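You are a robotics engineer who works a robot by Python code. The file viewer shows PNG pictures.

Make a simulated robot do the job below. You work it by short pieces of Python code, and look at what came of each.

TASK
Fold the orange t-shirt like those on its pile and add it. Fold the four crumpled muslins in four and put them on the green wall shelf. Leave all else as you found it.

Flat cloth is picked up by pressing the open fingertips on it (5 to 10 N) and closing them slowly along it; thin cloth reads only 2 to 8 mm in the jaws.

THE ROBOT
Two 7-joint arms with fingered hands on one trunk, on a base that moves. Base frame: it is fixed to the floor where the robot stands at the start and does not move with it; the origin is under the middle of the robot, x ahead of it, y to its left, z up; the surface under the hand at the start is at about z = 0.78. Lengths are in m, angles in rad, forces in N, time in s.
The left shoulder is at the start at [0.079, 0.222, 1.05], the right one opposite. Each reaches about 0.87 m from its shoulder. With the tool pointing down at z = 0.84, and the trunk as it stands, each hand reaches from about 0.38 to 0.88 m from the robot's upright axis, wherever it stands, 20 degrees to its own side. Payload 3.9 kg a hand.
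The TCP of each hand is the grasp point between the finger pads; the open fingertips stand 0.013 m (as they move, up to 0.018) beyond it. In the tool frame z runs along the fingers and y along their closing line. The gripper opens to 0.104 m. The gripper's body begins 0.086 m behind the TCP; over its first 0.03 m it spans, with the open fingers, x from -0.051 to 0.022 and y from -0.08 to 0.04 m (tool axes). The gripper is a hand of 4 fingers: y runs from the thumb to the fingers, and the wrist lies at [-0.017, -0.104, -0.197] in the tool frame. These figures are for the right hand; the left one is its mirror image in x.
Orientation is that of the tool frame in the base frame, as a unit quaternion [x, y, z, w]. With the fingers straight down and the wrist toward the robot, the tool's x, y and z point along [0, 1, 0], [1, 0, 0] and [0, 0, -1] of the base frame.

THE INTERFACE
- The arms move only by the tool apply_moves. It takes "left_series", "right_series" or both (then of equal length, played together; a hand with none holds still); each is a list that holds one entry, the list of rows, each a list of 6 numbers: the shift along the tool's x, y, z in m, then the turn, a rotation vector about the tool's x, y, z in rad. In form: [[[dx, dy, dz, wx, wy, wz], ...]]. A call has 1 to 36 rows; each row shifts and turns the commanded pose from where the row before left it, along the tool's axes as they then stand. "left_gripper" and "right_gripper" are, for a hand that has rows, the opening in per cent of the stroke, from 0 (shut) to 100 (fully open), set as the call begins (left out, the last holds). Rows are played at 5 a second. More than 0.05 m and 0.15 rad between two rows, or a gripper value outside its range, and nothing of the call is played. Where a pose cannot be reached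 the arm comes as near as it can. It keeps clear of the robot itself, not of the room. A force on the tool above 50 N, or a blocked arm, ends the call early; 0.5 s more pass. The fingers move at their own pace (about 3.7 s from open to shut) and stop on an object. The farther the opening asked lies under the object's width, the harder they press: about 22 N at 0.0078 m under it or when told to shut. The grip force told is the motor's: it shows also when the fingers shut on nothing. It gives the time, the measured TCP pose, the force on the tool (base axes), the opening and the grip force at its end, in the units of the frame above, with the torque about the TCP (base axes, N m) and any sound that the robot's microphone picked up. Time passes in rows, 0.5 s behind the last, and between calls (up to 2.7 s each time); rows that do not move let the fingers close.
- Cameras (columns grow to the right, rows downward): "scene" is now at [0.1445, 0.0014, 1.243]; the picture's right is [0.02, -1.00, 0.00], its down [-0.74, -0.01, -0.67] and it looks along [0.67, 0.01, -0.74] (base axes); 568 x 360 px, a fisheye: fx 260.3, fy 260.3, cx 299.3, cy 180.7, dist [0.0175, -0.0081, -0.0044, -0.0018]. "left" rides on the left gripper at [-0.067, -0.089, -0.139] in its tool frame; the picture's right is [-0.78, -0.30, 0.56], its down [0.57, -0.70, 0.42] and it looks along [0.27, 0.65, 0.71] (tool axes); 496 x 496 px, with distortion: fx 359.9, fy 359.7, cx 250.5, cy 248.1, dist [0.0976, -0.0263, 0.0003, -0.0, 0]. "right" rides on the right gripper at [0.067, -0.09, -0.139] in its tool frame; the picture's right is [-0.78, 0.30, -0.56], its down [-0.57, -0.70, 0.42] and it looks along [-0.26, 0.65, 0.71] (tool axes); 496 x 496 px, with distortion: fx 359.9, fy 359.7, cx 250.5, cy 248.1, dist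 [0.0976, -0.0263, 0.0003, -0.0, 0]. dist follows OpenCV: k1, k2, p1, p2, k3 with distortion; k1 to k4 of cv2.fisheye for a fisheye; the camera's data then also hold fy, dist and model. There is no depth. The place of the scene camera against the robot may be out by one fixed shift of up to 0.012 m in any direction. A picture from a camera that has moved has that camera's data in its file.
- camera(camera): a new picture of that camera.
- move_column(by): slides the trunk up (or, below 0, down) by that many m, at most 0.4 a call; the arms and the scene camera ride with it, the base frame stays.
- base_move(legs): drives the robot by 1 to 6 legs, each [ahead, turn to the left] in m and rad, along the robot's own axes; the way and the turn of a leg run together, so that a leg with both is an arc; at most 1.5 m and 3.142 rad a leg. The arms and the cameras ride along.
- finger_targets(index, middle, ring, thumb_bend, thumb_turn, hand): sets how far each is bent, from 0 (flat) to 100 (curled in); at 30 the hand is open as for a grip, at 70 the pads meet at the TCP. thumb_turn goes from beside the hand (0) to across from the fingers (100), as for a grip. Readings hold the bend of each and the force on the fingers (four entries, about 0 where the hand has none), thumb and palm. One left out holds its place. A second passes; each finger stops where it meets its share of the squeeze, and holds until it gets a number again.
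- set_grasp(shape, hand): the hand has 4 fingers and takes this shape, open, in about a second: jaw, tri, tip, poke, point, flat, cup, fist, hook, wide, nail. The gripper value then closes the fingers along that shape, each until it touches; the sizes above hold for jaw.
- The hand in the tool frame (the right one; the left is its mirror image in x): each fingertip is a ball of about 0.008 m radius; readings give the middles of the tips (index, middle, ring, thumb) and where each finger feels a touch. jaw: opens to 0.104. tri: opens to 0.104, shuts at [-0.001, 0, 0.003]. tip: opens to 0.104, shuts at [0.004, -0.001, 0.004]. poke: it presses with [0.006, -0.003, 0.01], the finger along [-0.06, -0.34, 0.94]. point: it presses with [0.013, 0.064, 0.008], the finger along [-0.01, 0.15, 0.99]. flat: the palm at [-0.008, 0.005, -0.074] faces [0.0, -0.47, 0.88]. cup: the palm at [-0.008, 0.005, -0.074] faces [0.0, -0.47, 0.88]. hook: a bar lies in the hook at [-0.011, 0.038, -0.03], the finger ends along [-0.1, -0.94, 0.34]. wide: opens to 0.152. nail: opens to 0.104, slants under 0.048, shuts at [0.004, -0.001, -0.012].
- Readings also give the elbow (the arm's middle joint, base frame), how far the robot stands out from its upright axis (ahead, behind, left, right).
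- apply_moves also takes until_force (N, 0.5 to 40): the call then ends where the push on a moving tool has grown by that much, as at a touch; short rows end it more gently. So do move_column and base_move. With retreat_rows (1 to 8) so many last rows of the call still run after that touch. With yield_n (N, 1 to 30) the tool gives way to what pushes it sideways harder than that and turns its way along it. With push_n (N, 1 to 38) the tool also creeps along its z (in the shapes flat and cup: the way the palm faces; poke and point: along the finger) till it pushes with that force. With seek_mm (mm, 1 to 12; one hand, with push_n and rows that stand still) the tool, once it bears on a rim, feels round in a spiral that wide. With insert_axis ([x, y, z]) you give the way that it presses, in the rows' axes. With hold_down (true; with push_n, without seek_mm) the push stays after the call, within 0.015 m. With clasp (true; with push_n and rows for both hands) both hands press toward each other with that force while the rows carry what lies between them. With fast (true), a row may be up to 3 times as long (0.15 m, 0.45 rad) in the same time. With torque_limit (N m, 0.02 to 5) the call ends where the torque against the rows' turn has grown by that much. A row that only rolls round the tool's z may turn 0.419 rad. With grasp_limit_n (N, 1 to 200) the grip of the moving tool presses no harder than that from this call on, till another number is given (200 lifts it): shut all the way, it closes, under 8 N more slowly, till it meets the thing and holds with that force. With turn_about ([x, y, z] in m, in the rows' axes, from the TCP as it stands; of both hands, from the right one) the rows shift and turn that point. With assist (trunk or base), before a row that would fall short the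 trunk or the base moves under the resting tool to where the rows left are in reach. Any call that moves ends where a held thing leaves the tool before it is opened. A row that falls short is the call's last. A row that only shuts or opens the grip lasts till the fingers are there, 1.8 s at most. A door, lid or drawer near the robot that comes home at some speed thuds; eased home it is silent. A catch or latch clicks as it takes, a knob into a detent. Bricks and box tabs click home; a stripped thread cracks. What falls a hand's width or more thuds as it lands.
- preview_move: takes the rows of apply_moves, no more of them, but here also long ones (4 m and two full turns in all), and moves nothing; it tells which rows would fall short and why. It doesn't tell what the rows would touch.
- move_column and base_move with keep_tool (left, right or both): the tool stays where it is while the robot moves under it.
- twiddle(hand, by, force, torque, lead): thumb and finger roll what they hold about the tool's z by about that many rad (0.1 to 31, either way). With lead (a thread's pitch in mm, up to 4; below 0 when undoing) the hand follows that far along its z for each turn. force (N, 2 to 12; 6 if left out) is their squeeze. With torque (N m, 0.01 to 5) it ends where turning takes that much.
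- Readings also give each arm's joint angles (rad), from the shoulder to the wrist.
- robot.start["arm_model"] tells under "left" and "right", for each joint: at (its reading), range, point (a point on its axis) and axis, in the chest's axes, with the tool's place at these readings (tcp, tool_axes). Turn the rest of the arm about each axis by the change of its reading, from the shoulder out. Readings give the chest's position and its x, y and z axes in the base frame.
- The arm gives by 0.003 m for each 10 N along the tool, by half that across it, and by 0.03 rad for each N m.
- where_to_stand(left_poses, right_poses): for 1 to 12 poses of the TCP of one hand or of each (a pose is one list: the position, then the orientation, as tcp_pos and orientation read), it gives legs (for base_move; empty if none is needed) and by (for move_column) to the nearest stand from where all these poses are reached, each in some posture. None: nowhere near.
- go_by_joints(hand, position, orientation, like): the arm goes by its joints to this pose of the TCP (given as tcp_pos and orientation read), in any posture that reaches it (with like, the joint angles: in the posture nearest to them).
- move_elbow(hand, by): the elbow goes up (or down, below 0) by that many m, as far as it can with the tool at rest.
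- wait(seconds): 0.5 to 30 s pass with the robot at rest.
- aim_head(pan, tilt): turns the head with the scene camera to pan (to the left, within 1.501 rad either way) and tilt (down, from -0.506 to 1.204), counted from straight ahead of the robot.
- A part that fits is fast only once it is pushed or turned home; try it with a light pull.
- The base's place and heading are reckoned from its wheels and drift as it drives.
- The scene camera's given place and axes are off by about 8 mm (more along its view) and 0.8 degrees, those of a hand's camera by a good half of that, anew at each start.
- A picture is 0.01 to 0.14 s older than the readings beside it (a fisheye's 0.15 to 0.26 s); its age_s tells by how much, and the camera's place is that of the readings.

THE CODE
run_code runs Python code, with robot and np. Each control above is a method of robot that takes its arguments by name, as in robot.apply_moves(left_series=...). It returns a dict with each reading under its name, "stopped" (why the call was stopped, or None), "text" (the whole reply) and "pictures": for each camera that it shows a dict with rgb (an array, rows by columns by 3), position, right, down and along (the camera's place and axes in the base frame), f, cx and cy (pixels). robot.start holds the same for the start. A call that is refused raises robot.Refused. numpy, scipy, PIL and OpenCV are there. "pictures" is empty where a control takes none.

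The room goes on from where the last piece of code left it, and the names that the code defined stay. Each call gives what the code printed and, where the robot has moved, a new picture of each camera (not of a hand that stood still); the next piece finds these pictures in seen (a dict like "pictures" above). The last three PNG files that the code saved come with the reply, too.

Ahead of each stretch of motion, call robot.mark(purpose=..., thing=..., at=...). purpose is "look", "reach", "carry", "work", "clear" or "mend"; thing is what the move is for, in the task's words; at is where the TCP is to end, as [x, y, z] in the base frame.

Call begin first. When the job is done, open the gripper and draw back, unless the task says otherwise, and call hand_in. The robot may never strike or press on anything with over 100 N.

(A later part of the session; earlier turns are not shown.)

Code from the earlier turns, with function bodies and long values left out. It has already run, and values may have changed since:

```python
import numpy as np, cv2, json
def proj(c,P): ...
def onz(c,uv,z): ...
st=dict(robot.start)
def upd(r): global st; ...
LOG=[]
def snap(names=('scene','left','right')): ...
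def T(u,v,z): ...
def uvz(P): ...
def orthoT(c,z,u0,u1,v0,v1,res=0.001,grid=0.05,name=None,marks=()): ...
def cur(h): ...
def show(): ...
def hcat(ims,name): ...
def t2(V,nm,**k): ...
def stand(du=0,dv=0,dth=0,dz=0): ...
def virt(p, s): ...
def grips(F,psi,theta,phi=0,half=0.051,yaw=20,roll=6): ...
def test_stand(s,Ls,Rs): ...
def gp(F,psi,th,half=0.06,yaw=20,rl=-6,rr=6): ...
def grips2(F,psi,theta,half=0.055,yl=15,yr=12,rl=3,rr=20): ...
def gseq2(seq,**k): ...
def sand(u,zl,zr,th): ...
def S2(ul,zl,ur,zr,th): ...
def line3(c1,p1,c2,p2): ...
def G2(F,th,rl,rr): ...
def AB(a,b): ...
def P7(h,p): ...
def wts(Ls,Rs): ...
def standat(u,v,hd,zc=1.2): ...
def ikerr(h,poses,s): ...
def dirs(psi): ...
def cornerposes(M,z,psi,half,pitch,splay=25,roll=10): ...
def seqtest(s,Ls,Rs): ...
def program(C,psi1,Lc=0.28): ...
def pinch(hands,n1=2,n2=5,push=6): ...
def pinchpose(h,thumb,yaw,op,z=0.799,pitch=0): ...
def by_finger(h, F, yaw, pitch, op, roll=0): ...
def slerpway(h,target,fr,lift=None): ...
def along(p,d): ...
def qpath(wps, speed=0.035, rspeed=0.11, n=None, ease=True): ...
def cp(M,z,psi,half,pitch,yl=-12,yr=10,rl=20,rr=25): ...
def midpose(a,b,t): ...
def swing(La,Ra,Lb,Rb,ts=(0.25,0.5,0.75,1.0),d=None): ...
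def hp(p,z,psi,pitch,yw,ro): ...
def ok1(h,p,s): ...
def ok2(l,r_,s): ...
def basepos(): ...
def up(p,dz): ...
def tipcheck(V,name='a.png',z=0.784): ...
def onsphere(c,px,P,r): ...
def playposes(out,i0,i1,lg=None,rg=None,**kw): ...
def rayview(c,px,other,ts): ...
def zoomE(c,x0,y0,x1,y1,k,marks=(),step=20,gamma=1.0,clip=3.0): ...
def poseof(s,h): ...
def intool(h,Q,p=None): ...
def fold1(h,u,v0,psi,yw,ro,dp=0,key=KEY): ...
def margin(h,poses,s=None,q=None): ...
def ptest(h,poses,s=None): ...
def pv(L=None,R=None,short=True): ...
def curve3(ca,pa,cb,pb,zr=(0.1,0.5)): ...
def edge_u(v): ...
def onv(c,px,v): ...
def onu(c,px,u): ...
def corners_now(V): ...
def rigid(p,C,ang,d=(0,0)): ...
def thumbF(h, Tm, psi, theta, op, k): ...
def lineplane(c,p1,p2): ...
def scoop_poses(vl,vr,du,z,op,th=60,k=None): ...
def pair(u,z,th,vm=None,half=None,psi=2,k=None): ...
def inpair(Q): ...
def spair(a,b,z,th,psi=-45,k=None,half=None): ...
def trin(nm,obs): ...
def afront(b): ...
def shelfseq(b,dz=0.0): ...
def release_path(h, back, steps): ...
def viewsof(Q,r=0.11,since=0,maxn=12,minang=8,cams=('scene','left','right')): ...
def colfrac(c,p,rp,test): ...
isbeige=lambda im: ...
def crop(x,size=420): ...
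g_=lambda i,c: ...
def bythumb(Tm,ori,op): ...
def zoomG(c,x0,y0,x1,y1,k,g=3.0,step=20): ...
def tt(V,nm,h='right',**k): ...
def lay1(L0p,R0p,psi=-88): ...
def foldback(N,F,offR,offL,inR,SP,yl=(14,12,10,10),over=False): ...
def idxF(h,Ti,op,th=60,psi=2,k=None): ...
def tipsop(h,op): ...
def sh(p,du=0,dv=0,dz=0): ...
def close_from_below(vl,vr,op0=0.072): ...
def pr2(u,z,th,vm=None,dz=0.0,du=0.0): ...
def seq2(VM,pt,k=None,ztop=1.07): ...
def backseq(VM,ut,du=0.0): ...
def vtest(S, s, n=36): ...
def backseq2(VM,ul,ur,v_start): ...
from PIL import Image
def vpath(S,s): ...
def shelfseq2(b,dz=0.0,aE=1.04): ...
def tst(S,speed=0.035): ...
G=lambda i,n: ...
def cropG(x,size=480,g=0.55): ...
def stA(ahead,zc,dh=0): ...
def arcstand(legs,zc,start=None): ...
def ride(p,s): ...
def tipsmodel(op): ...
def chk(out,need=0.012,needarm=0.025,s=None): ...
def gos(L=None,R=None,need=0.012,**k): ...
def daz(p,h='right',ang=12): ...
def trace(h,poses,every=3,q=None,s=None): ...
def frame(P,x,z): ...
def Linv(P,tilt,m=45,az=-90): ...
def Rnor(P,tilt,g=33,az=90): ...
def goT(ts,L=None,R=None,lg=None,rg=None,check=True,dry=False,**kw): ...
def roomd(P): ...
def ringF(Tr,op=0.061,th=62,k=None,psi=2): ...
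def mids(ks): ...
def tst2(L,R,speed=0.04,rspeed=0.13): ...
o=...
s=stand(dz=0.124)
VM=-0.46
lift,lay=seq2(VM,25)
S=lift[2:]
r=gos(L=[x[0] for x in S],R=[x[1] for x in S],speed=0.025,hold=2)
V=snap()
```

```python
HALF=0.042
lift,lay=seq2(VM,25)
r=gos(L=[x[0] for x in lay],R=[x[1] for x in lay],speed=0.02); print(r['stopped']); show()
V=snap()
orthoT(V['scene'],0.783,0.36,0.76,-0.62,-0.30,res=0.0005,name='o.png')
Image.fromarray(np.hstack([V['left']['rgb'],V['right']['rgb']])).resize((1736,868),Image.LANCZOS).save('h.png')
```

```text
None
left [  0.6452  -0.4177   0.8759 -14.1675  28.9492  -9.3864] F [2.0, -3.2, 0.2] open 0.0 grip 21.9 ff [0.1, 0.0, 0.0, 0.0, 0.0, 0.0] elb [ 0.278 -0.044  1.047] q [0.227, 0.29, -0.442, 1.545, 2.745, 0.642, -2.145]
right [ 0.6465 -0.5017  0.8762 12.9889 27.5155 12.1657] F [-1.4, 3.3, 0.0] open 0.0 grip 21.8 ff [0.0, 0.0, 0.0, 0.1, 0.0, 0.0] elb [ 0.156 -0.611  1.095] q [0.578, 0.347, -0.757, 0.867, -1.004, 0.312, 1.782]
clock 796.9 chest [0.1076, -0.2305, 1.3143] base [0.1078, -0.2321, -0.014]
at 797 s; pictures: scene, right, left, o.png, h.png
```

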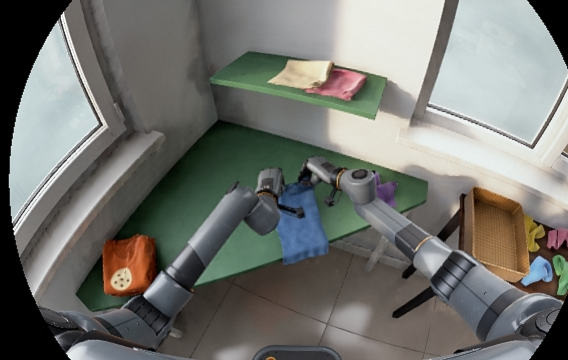

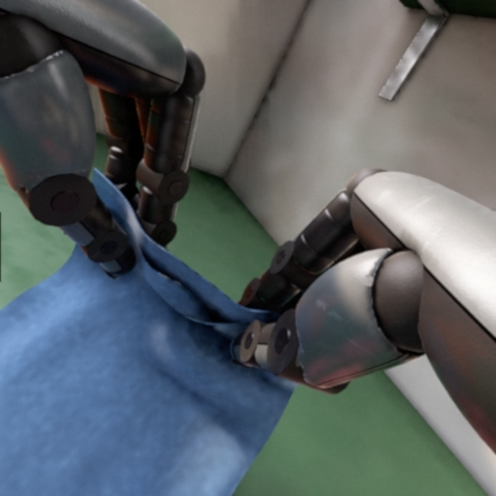

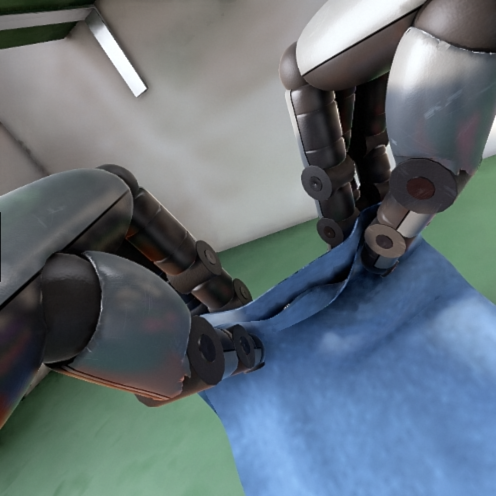

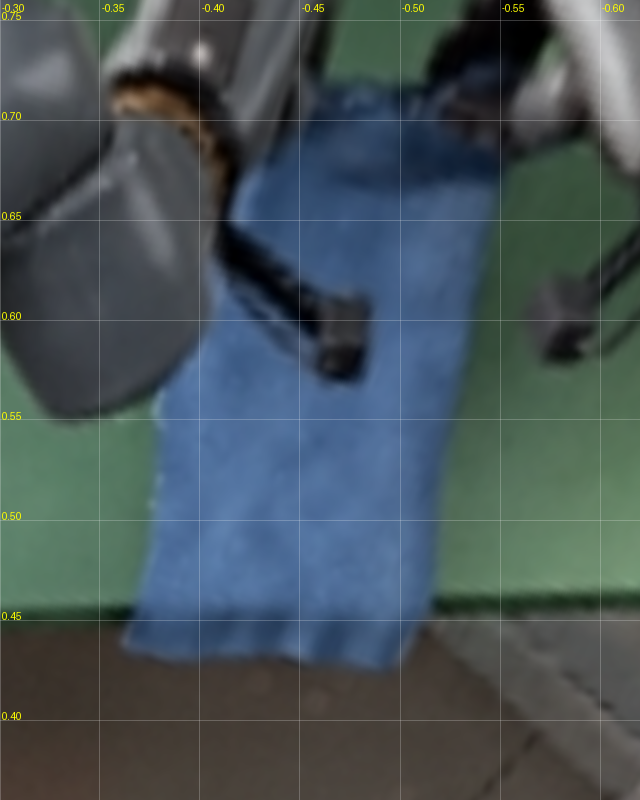

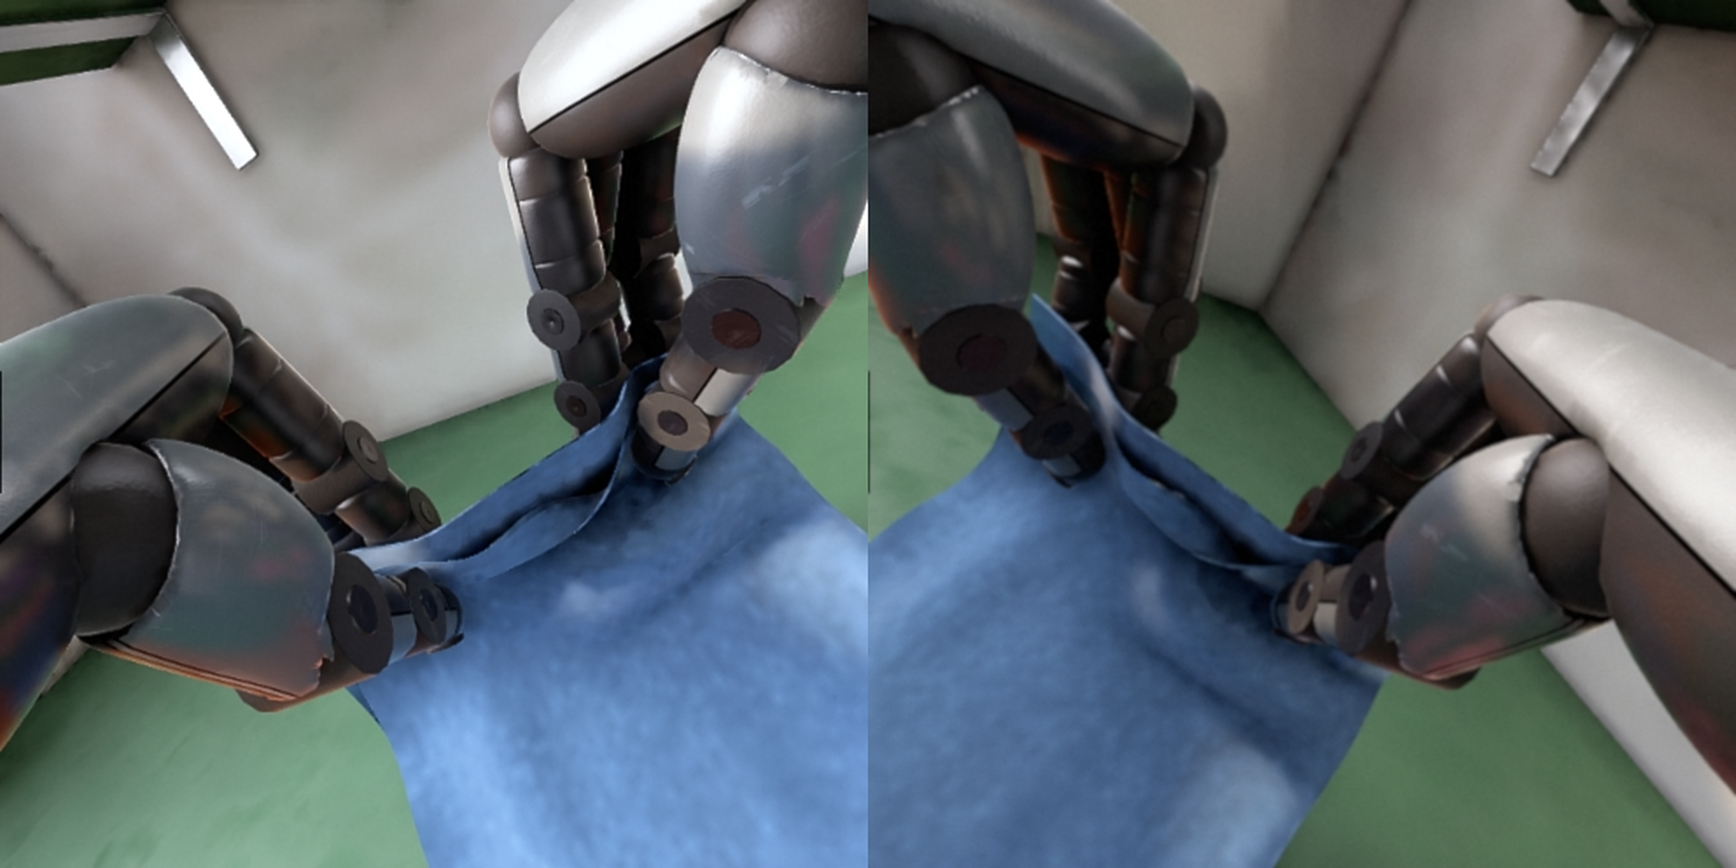

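```python
HALF=0.0415
back=backseq2(VM,0.457,0.457,-0.4415)
S=back[:3]
r=gos(L=[x[0] for x in S],R=[x[1] for x in S],speed=0.02); print(r['stopped']); show()
V=snap()
orthoT(V['scene'],0.783,0.36,0.76,-0.62,-0.30,res=0.0005,name='o.png')
Image.fromarray(np.hstack([V['left']['rgb'],V['right']['rgb']])).resize((1736,868),Image.LANCZOS).save('h.png')
```

```text
None
left [  0.4897  -0.4159   0.8341 -19.0494  46.1096  -2.2566] F [3.0, -4.4, 0.0] open 0.0 grip 21.8 ff [0.1, 0.1, 0.1, 0.0, 0.1, 0.0] elb [ 0.168 -0.022  1.027] q [-0.113, 0.237, -0.819, 1.695, 1.696, 0.799, -1.484]
right [ 0.4936 -0.4976  0.8328 15.4798 46.1141  7.2901] F [-2.7, 4.0, 0.5] open 0.0 grip 23.1 ff [0.1, 0.1, 0.1, 0.0, 0.1, 0.0] elb [-0.006 -0.517  1.025] q [-0.086, 0.141, -0.309, 1.218, -0.899, 0.595, 0.96]
clock 799.7 chest [0.1076, -0.2305, 1.3139] base [0.1078, -0.2321, -0.014]
at 800 s; pictures: scene, right, left, o.png, h.png
```

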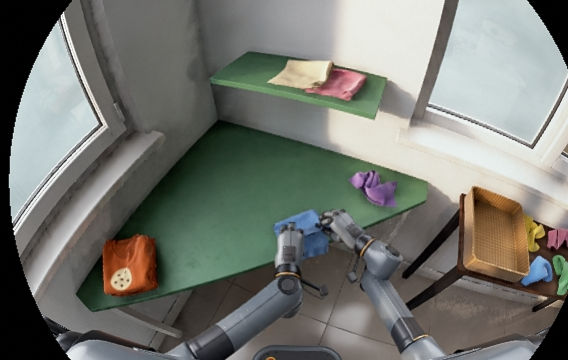

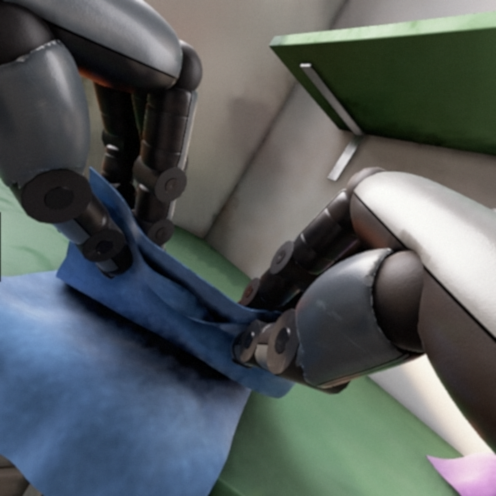

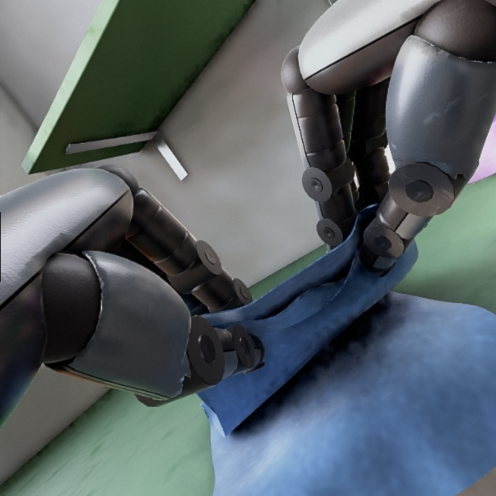

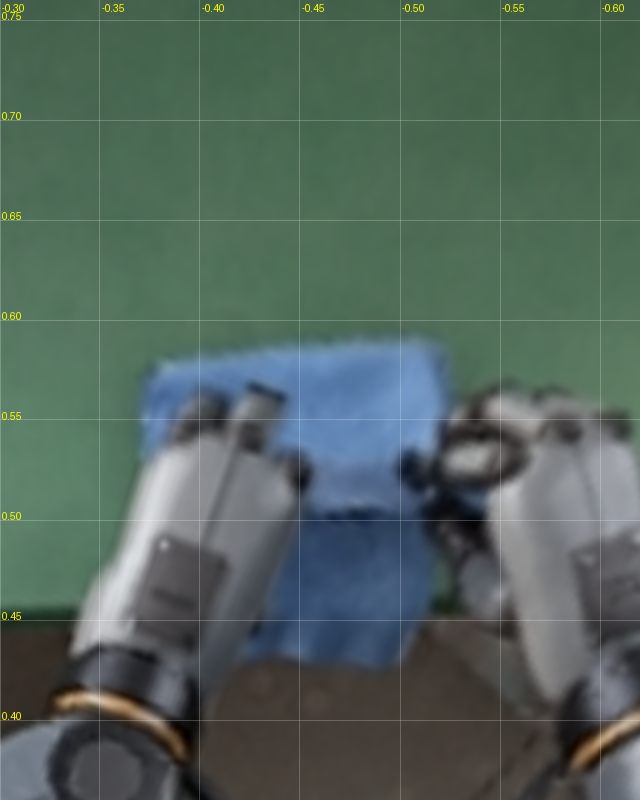

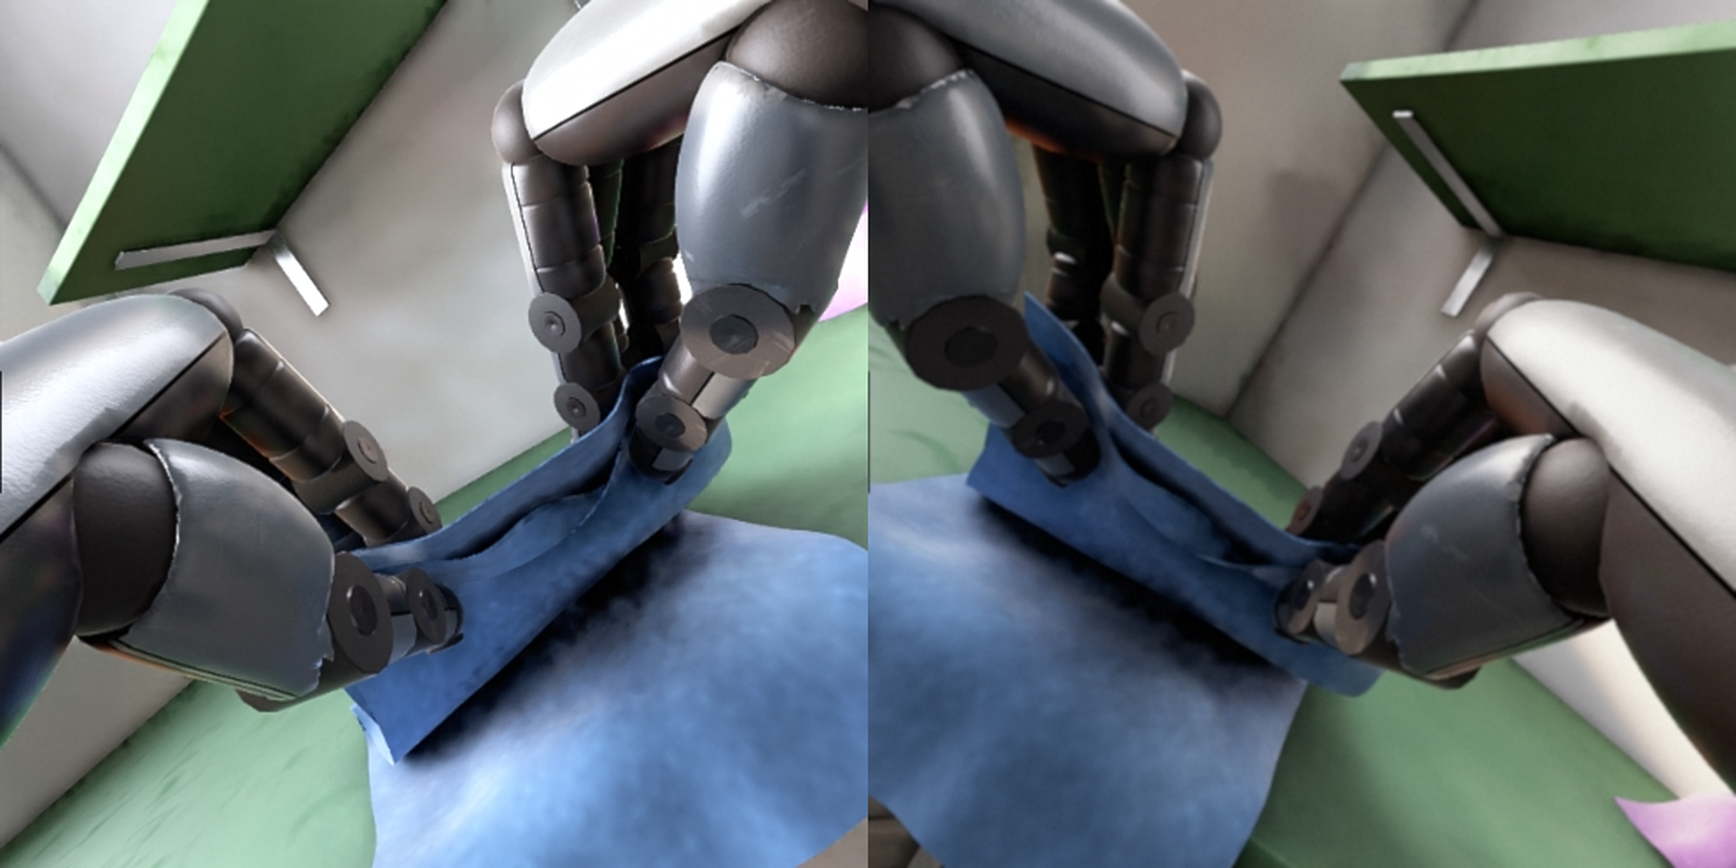

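```python
c=LOG[-2]['scene']
hem=[proj(c,T(u_,v_,0.783)) for u_,v_ in[(0.435,-0.363),(0.431,-0.385),(0.430,-0.41),(0.431,-0.44),(0.428,-0.47),(0.426,-0.497)]]
for cam,pts in(('left',[(458,495),(475,482),(495,468)]),('right',[(1,453),(15,467),(29,492)])):
    o=curve3(V[cam],pts,c,hem,zr=(0.08,0.3))
    for q,d in o: print(cam,np.round(q,3),round(d,1))
hcat([zoomE(V['left'],376,376,496,496,6,clip=3),zoomE(V['right'],0,376,120,496,6,clip=3)],'e0.png')
```

```text
left [ 0.443 -0.451  0.751] 0.0
left [ 0.442 -0.458  0.752] 0.0
left [ 0.441 -0.467  0.752] 0.0
right [ 0.443 -0.44   0.753] 0.0
right [ 0.443 -0.448  0.751] 0.0
right [ 0.445 -0.457  0.745] 0.0
at 800 s; pictures: e0.png
```

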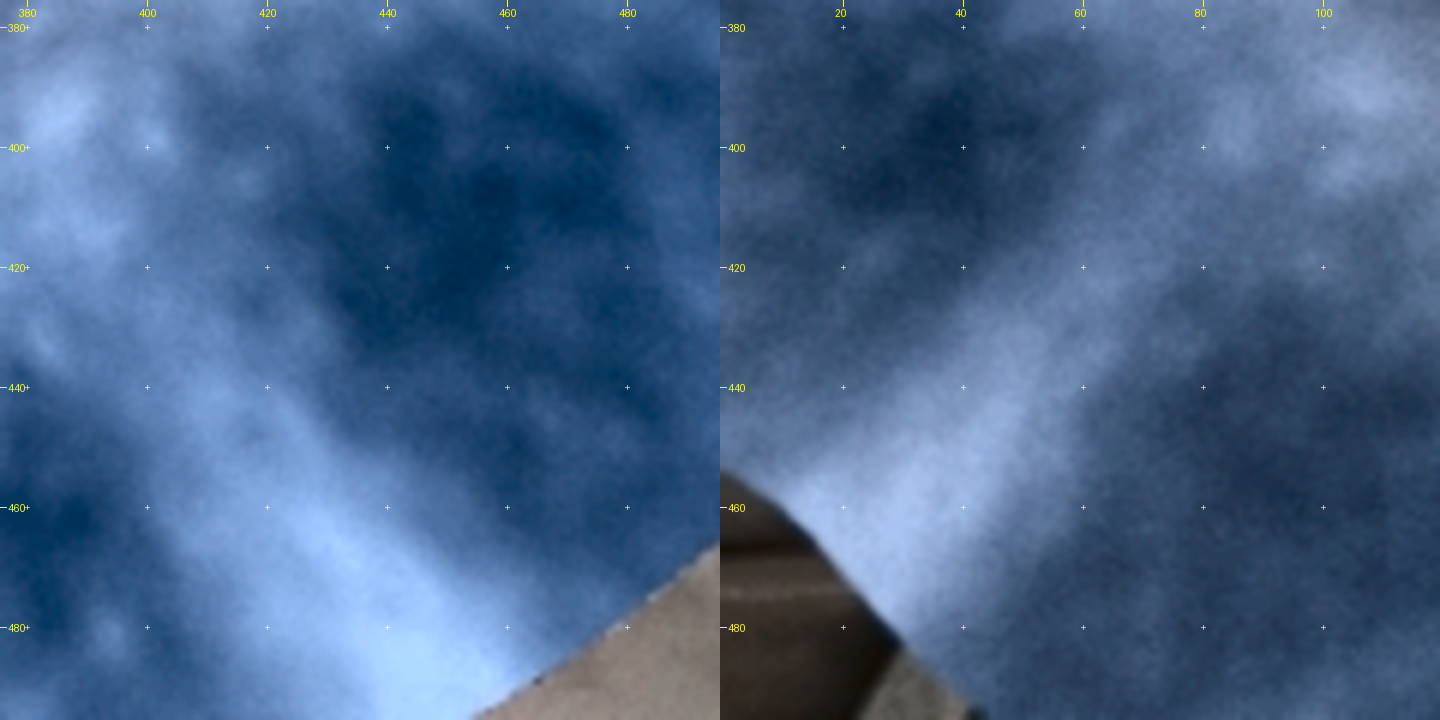

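```python
HALF=0.0405
S=[pr2(0.462,0.811,50,-0.442),pr2(0.451,0.803,53,-0.439)]
r=gos(L=[x[0] for x in S],R=[x[1] for x in S],speed=0.012,need=0.0); print(r['stopped']); show()
V=snap()
orthoT(V['scene'],0.783,0.36,0.66,-0.62,-0.30,res=0.0005,name='o.png')
Image.fromarray(np.hstack([V['left']['rgb'],V['right']['rgb']])).resize((1736,868),Image.LANCZOS).save('h.png')
```

```text
None
left [  0.4501  -0.3982   0.8027 -23.6998  55.0286   3.794 ] F [2.6, -3.9, 0.1] open 0.0 grip 22.0 ff [0.0, 0.1, 0.0, 0.0, 0.0, 0.0] elb [ 0.164 -0.026  1.027] q [-0.11, 0.232, -0.993, 1.487, 1.354, 1.028, -1.19]
right [ 0.4517 -0.4797  0.8024 19.0077 54.7811  3.2433] F [-2.1, 4.0, 0.4] open 0.0 grip 22.0 ff [0.1, 0.0, 0.1, 0.0, 0.0, 0.0] elb [-0.019 -0.496  1.025] q [-0.152, 0.089, -0.316, 1.098, -0.665, 0.813, 0.59]
clock 801.5 chest [0.1075, -0.2303, 1.3142] base [0.1078, -0.2321, -0.014]
at 802 s; pictures: scene, right, left, o.png, h.png
```

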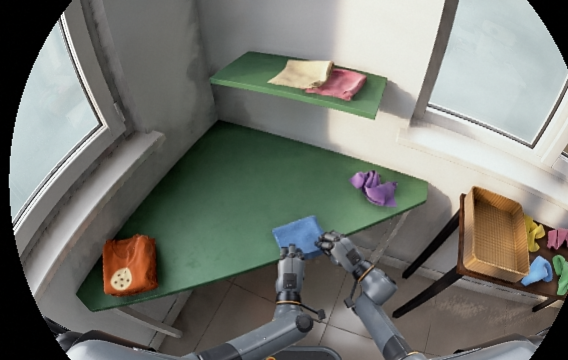

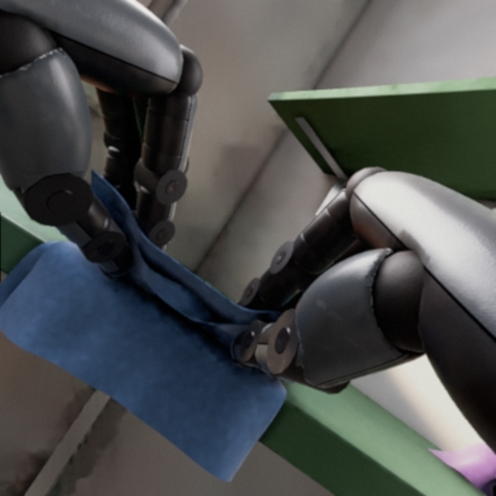

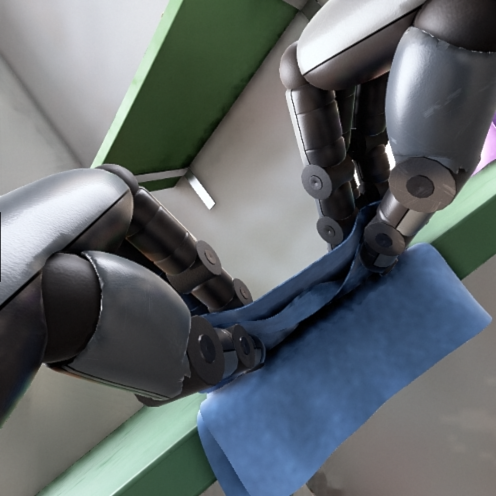

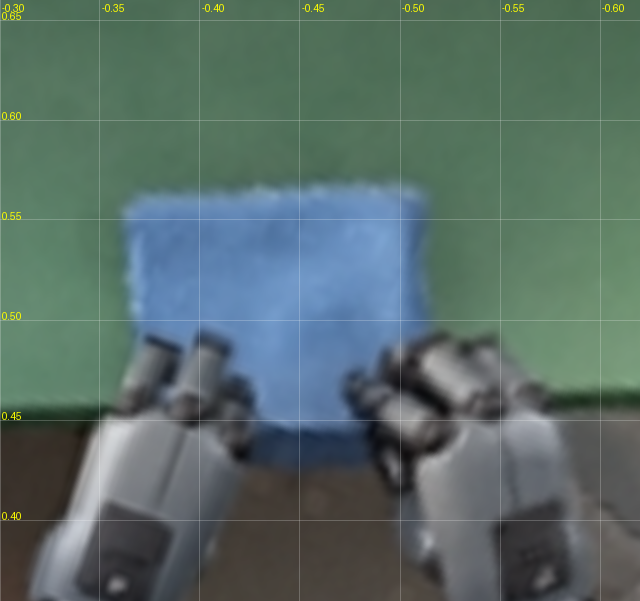

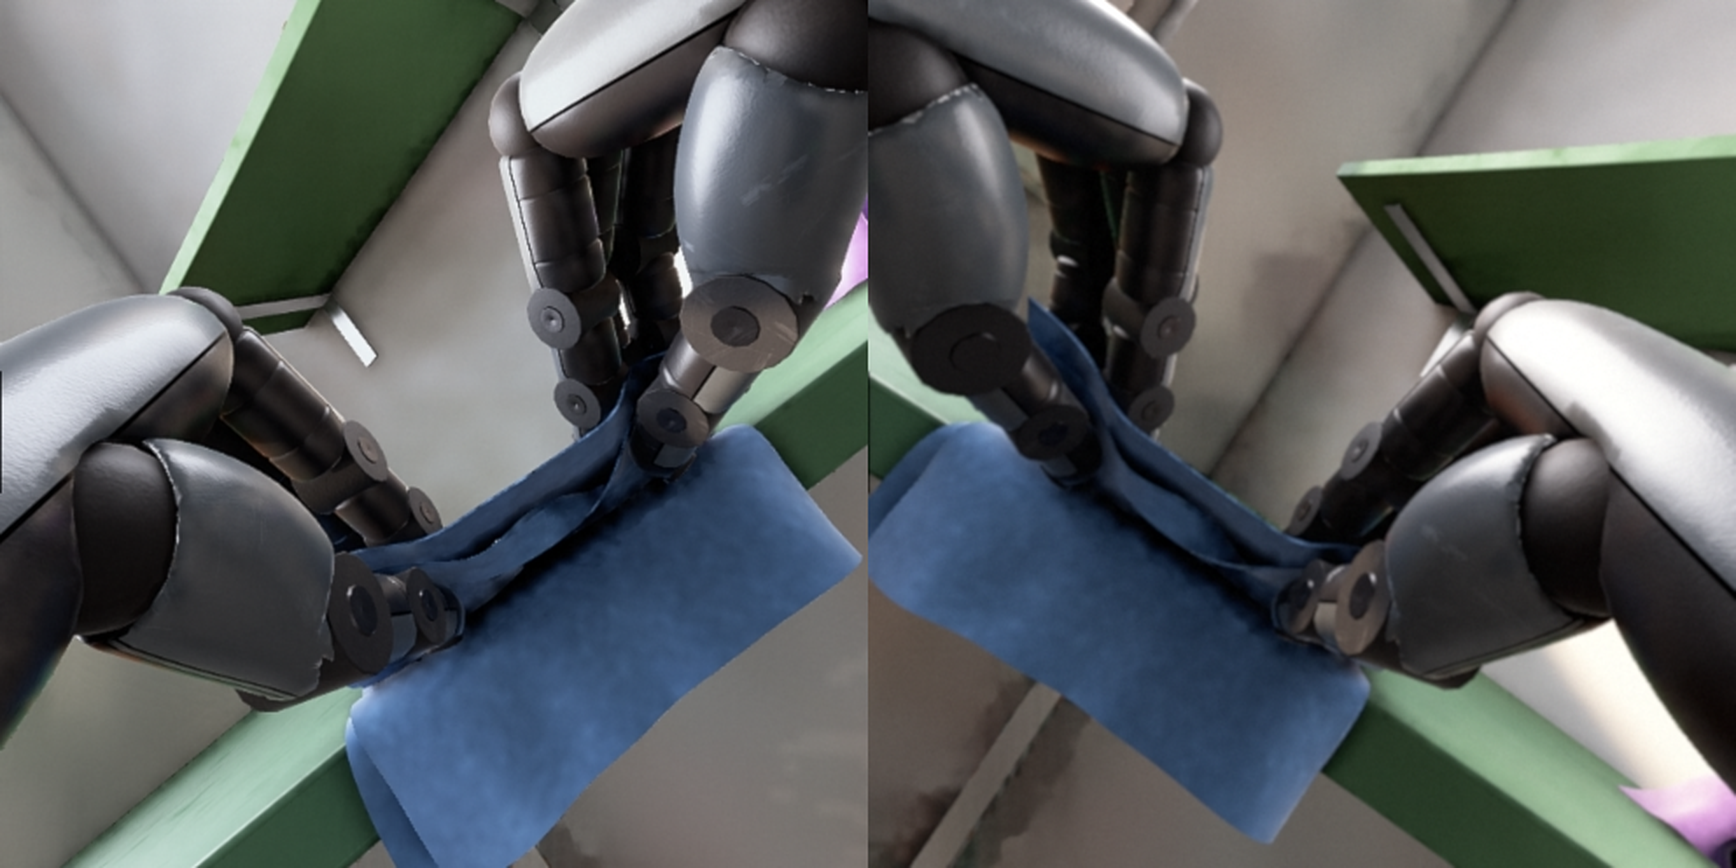

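```python
Q=t2(V,'lower right corner',left=(492,319),right=(228,481))
c=V['scene']
hem=[proj(c,T(u_,v_,0.783)) for u_,v_ in[(0.428,-0.40),(0.427,-0.425),(0.427,-0.45),(0.426,-0.48),(0.426,-0.497)]]
o=curve3(V['left'],[(320,470),(380,412),(440,360)],c,hem,zr=(0.08,0.3))
for q,d in o: print('lower',np.round(q,3),round(d,1))
hem=[proj(c,T(u_,v_,0.783)) for u_,v_ in[(0.447,-0.41),(0.446,-0.43),(0.4455,-0.45),(0.446,-0.475),(0.446,-0.49)]]
o=curve3(V['left'],[(270,290),(300,270),(330,248)],c,hem,zr=(0.08,0.3))
for q,d in o: print('top',np.round(q,3),round(d,1))
o=curve3(V['right'],[(170,259),(200,280),(230,299)],c,hem,zr=(0.08,0.3))
for q,d in o: print('top',np.round(q,3),round(d,1))
print(np.round(uvz(onz(V['left'],[(470,272)],0.755)[0]),3), np.round(uvz(onz(V['right'],[(262,440)],0.755)[0]),3))
```

```text
lower right corner [ 0.4661 -0.5085  0.7311] [[np.float64(0.3), np.float64(-0.1)], [np.float64(-0.1), np.float64(-0.3)]]
lower [ 0.443 -0.395  0.736] 3.6
lower [ 0.444 -0.431  0.738] 0.0
lower [ 0.443 -0.467  0.74 ] 0.0
top [ 0.436 -0.423  0.809] 0.0
top [ 0.435 -0.439  0.808] 0.0
top [ 0.435 -0.457  0.808] 0.0
top [ 0.436 -0.428  0.808] 0.0
top [ 0.436 -0.445  0.807] 0.0
top [ 0.436 -0.462  0.808] 0.0
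[ 0.468 -0.517  0.755] [ 0.47  -0.514  0.755]
at 802 s; pictures: none, as the robot has not moved
```

```python
robot.mark(purpose='mend',thing='blue muslin',at=list(T(0.662,-0.445,0.876)))
S=[pr2(0.49,0.84,46,-0.441),pr2(0.575,0.885,32,-0.443),pr2(0.663,0.874,25,-0.445)]
r=gos(L=[x[0] for x in S],R=[x[1] for x in S],speed=0.022,need=0.0); print(r['stopped']); show()
V=snap()
orthoT(V['scene'],0.783,0.36,0.76,-0.62,-0.30,res=0.0005,name='o.png')
```

```text
None
left [  0.6618  -0.4031   0.873  -14.536   28.3724  -9.1579] F [1.2, -1.8, 0.1] open 0.0 grip 21.9 ff [0.0, 0.1, 0.0, 0.0, 0.1, 0.0] elb [ 0.305 -0.027  1.062] q [0.293, 0.396, -0.508, 1.511, 2.806, 0.646, -2.058]
right [ 0.6646 -0.4868  0.8758 12.9889 27.5155 12.1657] F [-0.7, 1.5, 0.2] open 0.0 grip 21.6 ff [0.0, 0.0, 0.0, 0.1, 0.0, 0.0] elb [ 0.179 -0.614  1.112] q [0.688, 0.358, -1.009, 0.84, -0.52, 0.202, 1.522]
clock 805.1 chest [0.1075, -0.2304, 1.3141] base [0.1078, -0.2321, -0.014]
at 805 s; pictures: scene, right, left, o.png
```

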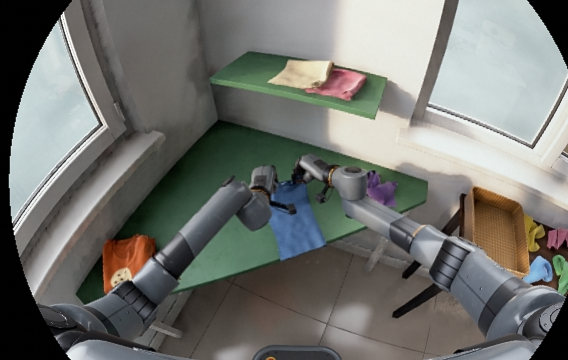

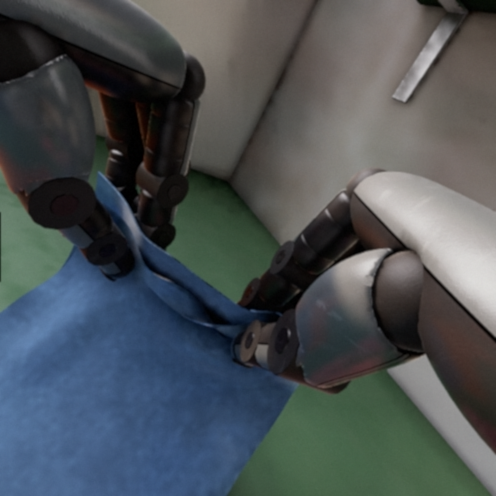

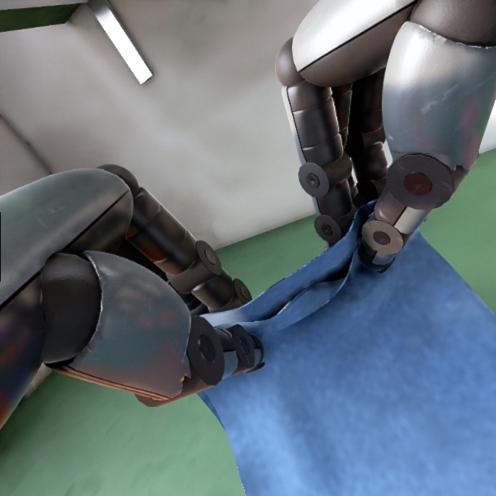

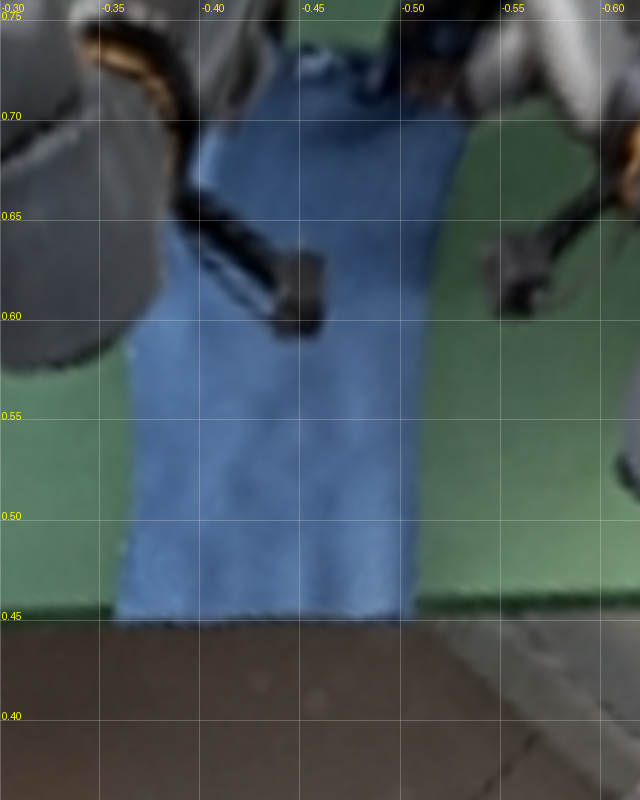

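```python
import time
d=snap(); show()
from PIL import Image
for n in('scene','left','right'):
    Image.fromarray(d[n]['rgb']).resize((d[n]['rgb'].shape[1]*2,d[n]['rgb'].shape[0]*2),Image.LANCZOS).save(f'/tmp/{n}_x.png')
```

```text
left [  0.6618  -0.4031   0.873  -14.536   28.3724  -9.1579] F [1.2, -1.8, 0.1] open 0.0 grip 21.9 ff [0.0, 0.1, 0.0, 0.0, 0.1, 0.0] elb [ 0.305 -0.027  1.062] q [0.293, 0.396, -0.508, 1.511, 2.806, 0.646, -2.058]
right [ 0.6646 -0.4868  0.8758 12.9889 27.5155 12.1657] F [-0.7, 1.5, 0.2] open 0.0 grip 21.6 ff [0.0, 0.0, 0.0, 0.1, 0.0, 0.0] elb [ 0.179 -0.614  1.112] q [0.688, 0.358, -1.009, 0.84, -0.52, 0.202, 1.522]
clock 805.1 chest [0.1075, -0.2304, 1.3141] base [0.1078, -0.2321, -0.014]
at 805 s; pictures: scene_x.png, left_x.png, right_x.png
```

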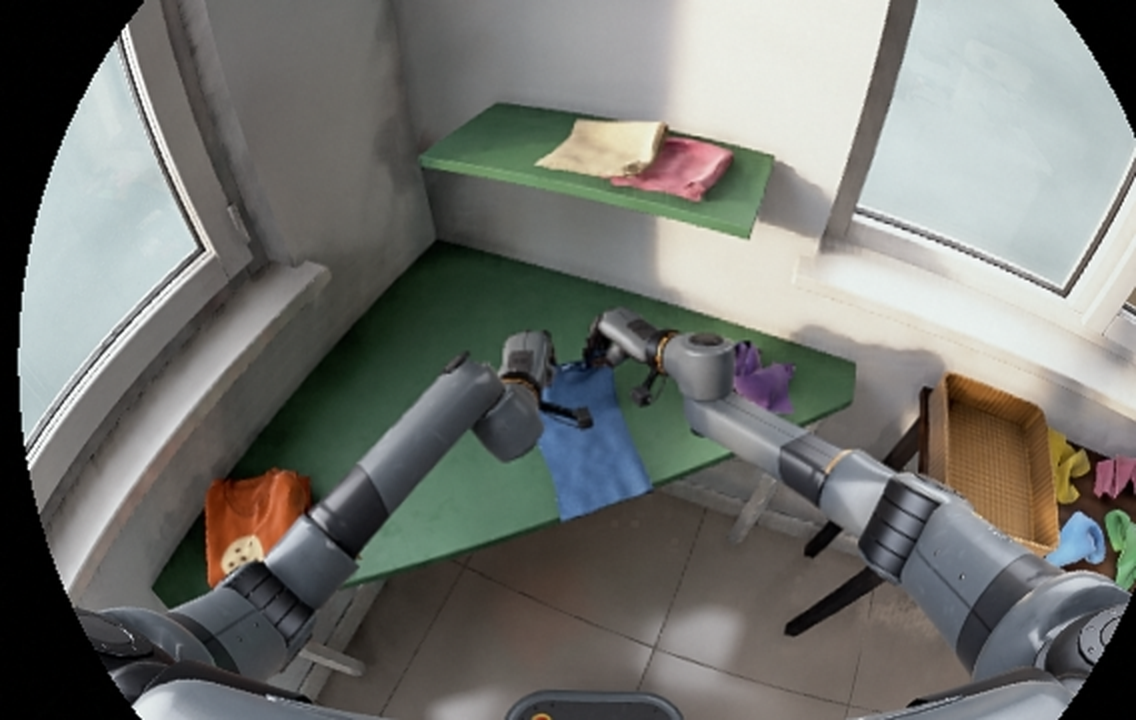

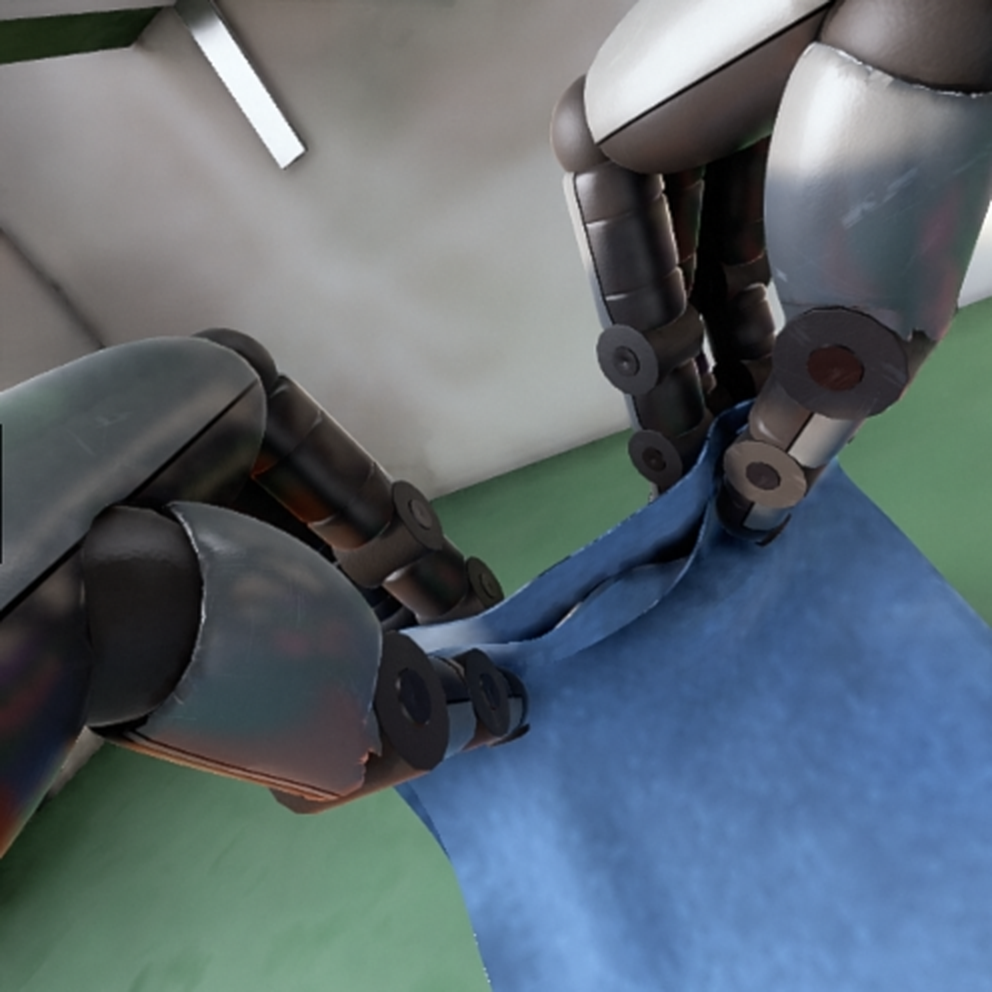

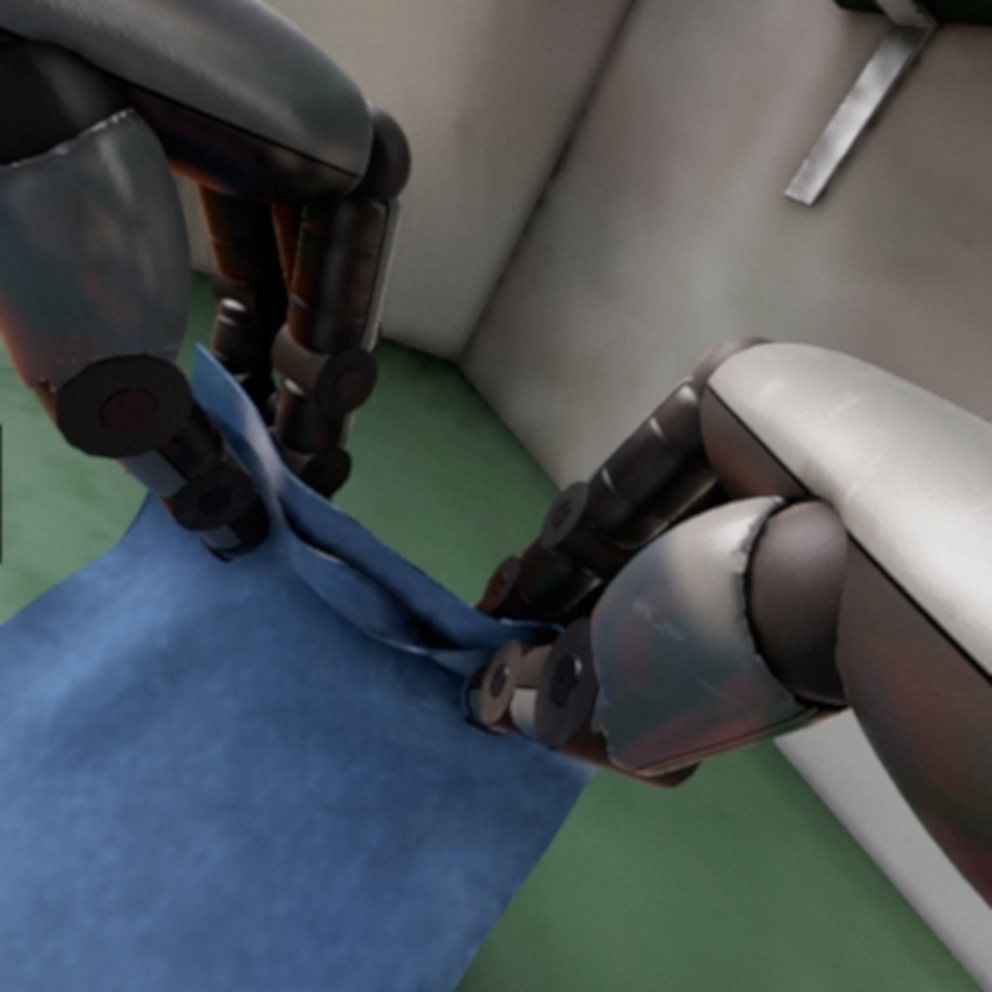

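```python
robot.mark(purpose='work',thing='blue muslin',at=list(T(0.462,-0.437,0.804)))
S=backseq2(-0.437,0.462,0.462,-0.445)
r=gos(L=[s[0] for s in S[:3]],R=[s[1] for s in S[:3]],speed=0.02,need=0.005)
print(r['stopped']); show()
d=snap()
orthoT(d['scene'],0.785,0.38,0.70,-0.60,-0.28,res=0.0005,name='/tmp/o.png')
```

```text
None
left [  0.4949  -0.3983   0.8332 -18.2188  46.3818  -2.5312] F [1.1, -0.4, 0.3] open 0.0 grip 21.3 ff [0.0, 0.1, 0.0, 0.0, 0.1, 0.1] elb [ 0.155 -0.017  1.029] q [-0.166, 0.236, -0.768, 1.716, 1.653, 0.75, -1.463]
right [ 0.498  -0.4786  0.8327 15.6667 46.1904  7.1032] F [-0.4, 0.4, 0.0] open 0.0 grip 21.6 ff [0.0, 0.1, 0.0, 0.1, 0.0, 0.0] elb [-0.007 -0.528  1.027] q [-0.07, 0.188, -0.436, 1.246, -0.723, 0.506, 0.855]
clock 808.0 chest [0.1075, -0.2307, 1.3145] base [0.1078, -0.2321, -0.014]
at 808 s; pictures: scene, right, left, o.png
```

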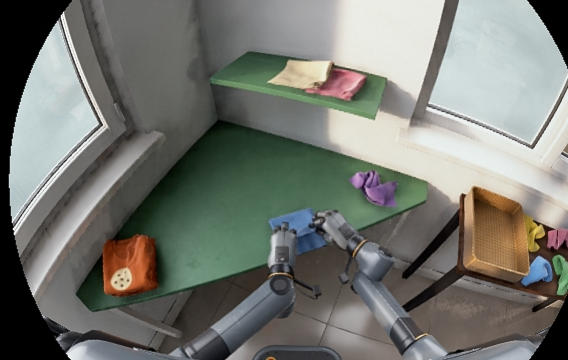

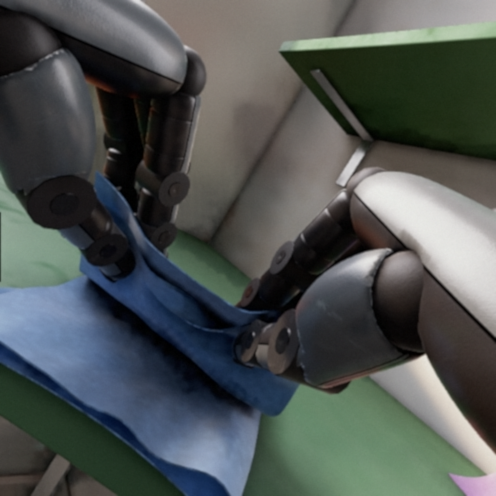

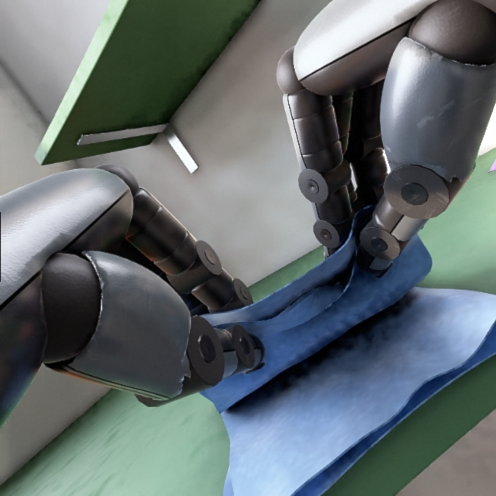

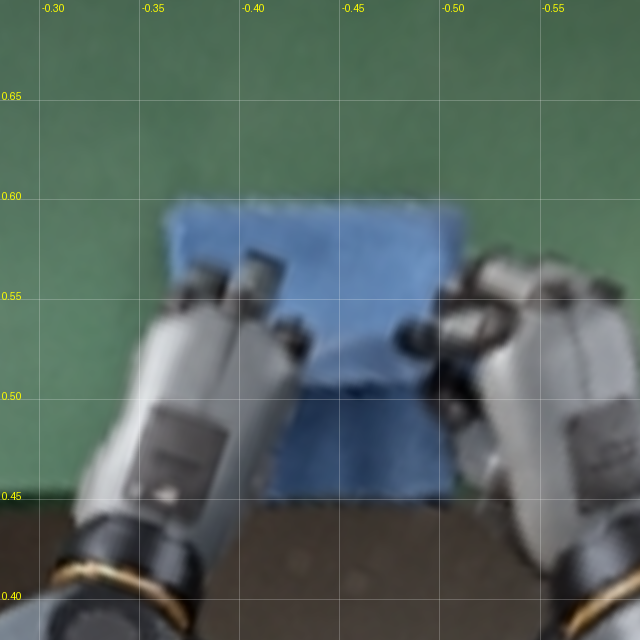

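```python
zoomE(d['left'],180,230,496,496,3).save('/tmp/a.png')
zoomE(d['right'],0,230,320,496,3).save('/tmp/b.png')
a_=orthoT(d['left'],0.785,0.42,0.62,-0.56,-0.32,res=0.0004,grid=0.02)
b_=orthoT(d['right'],0.785,0.42,0.62,-0.56,-0.32,res=0.0004,grid=0.02)
hcat([a_,b_],'/tmp/c.png')
print([edge_u(v) for v in(-0.36,-0.44,-0.51)])
for h in('left','right'): print(h,np.round([uvz(np.array(x)) for x in st[h+'_fingertips']],4) if h+'_fingertips' in st else [k for k in st if h in k])
```

```text
[np.float64(0.4565), np.float64(0.4596428571428572), np.float64(0.46240000000000003)]
left [[-0.0059  0.0057  0.0041]
 [ 0.0124  0.0007  0.0056]
 [ 0.0272 -0.0106 -0.0004]
 [-0.0029 -0.011   0.0033]]
right [[ 0.0076  0.0001  0.0042]
 [-0.0096  0.0061  0.0036]
 [-0.0273  0.0106  0.0014]
 [-0.0049 -0.0091  0.0044]]
at 808 s; pictures: a.png, b.png, c.png
```

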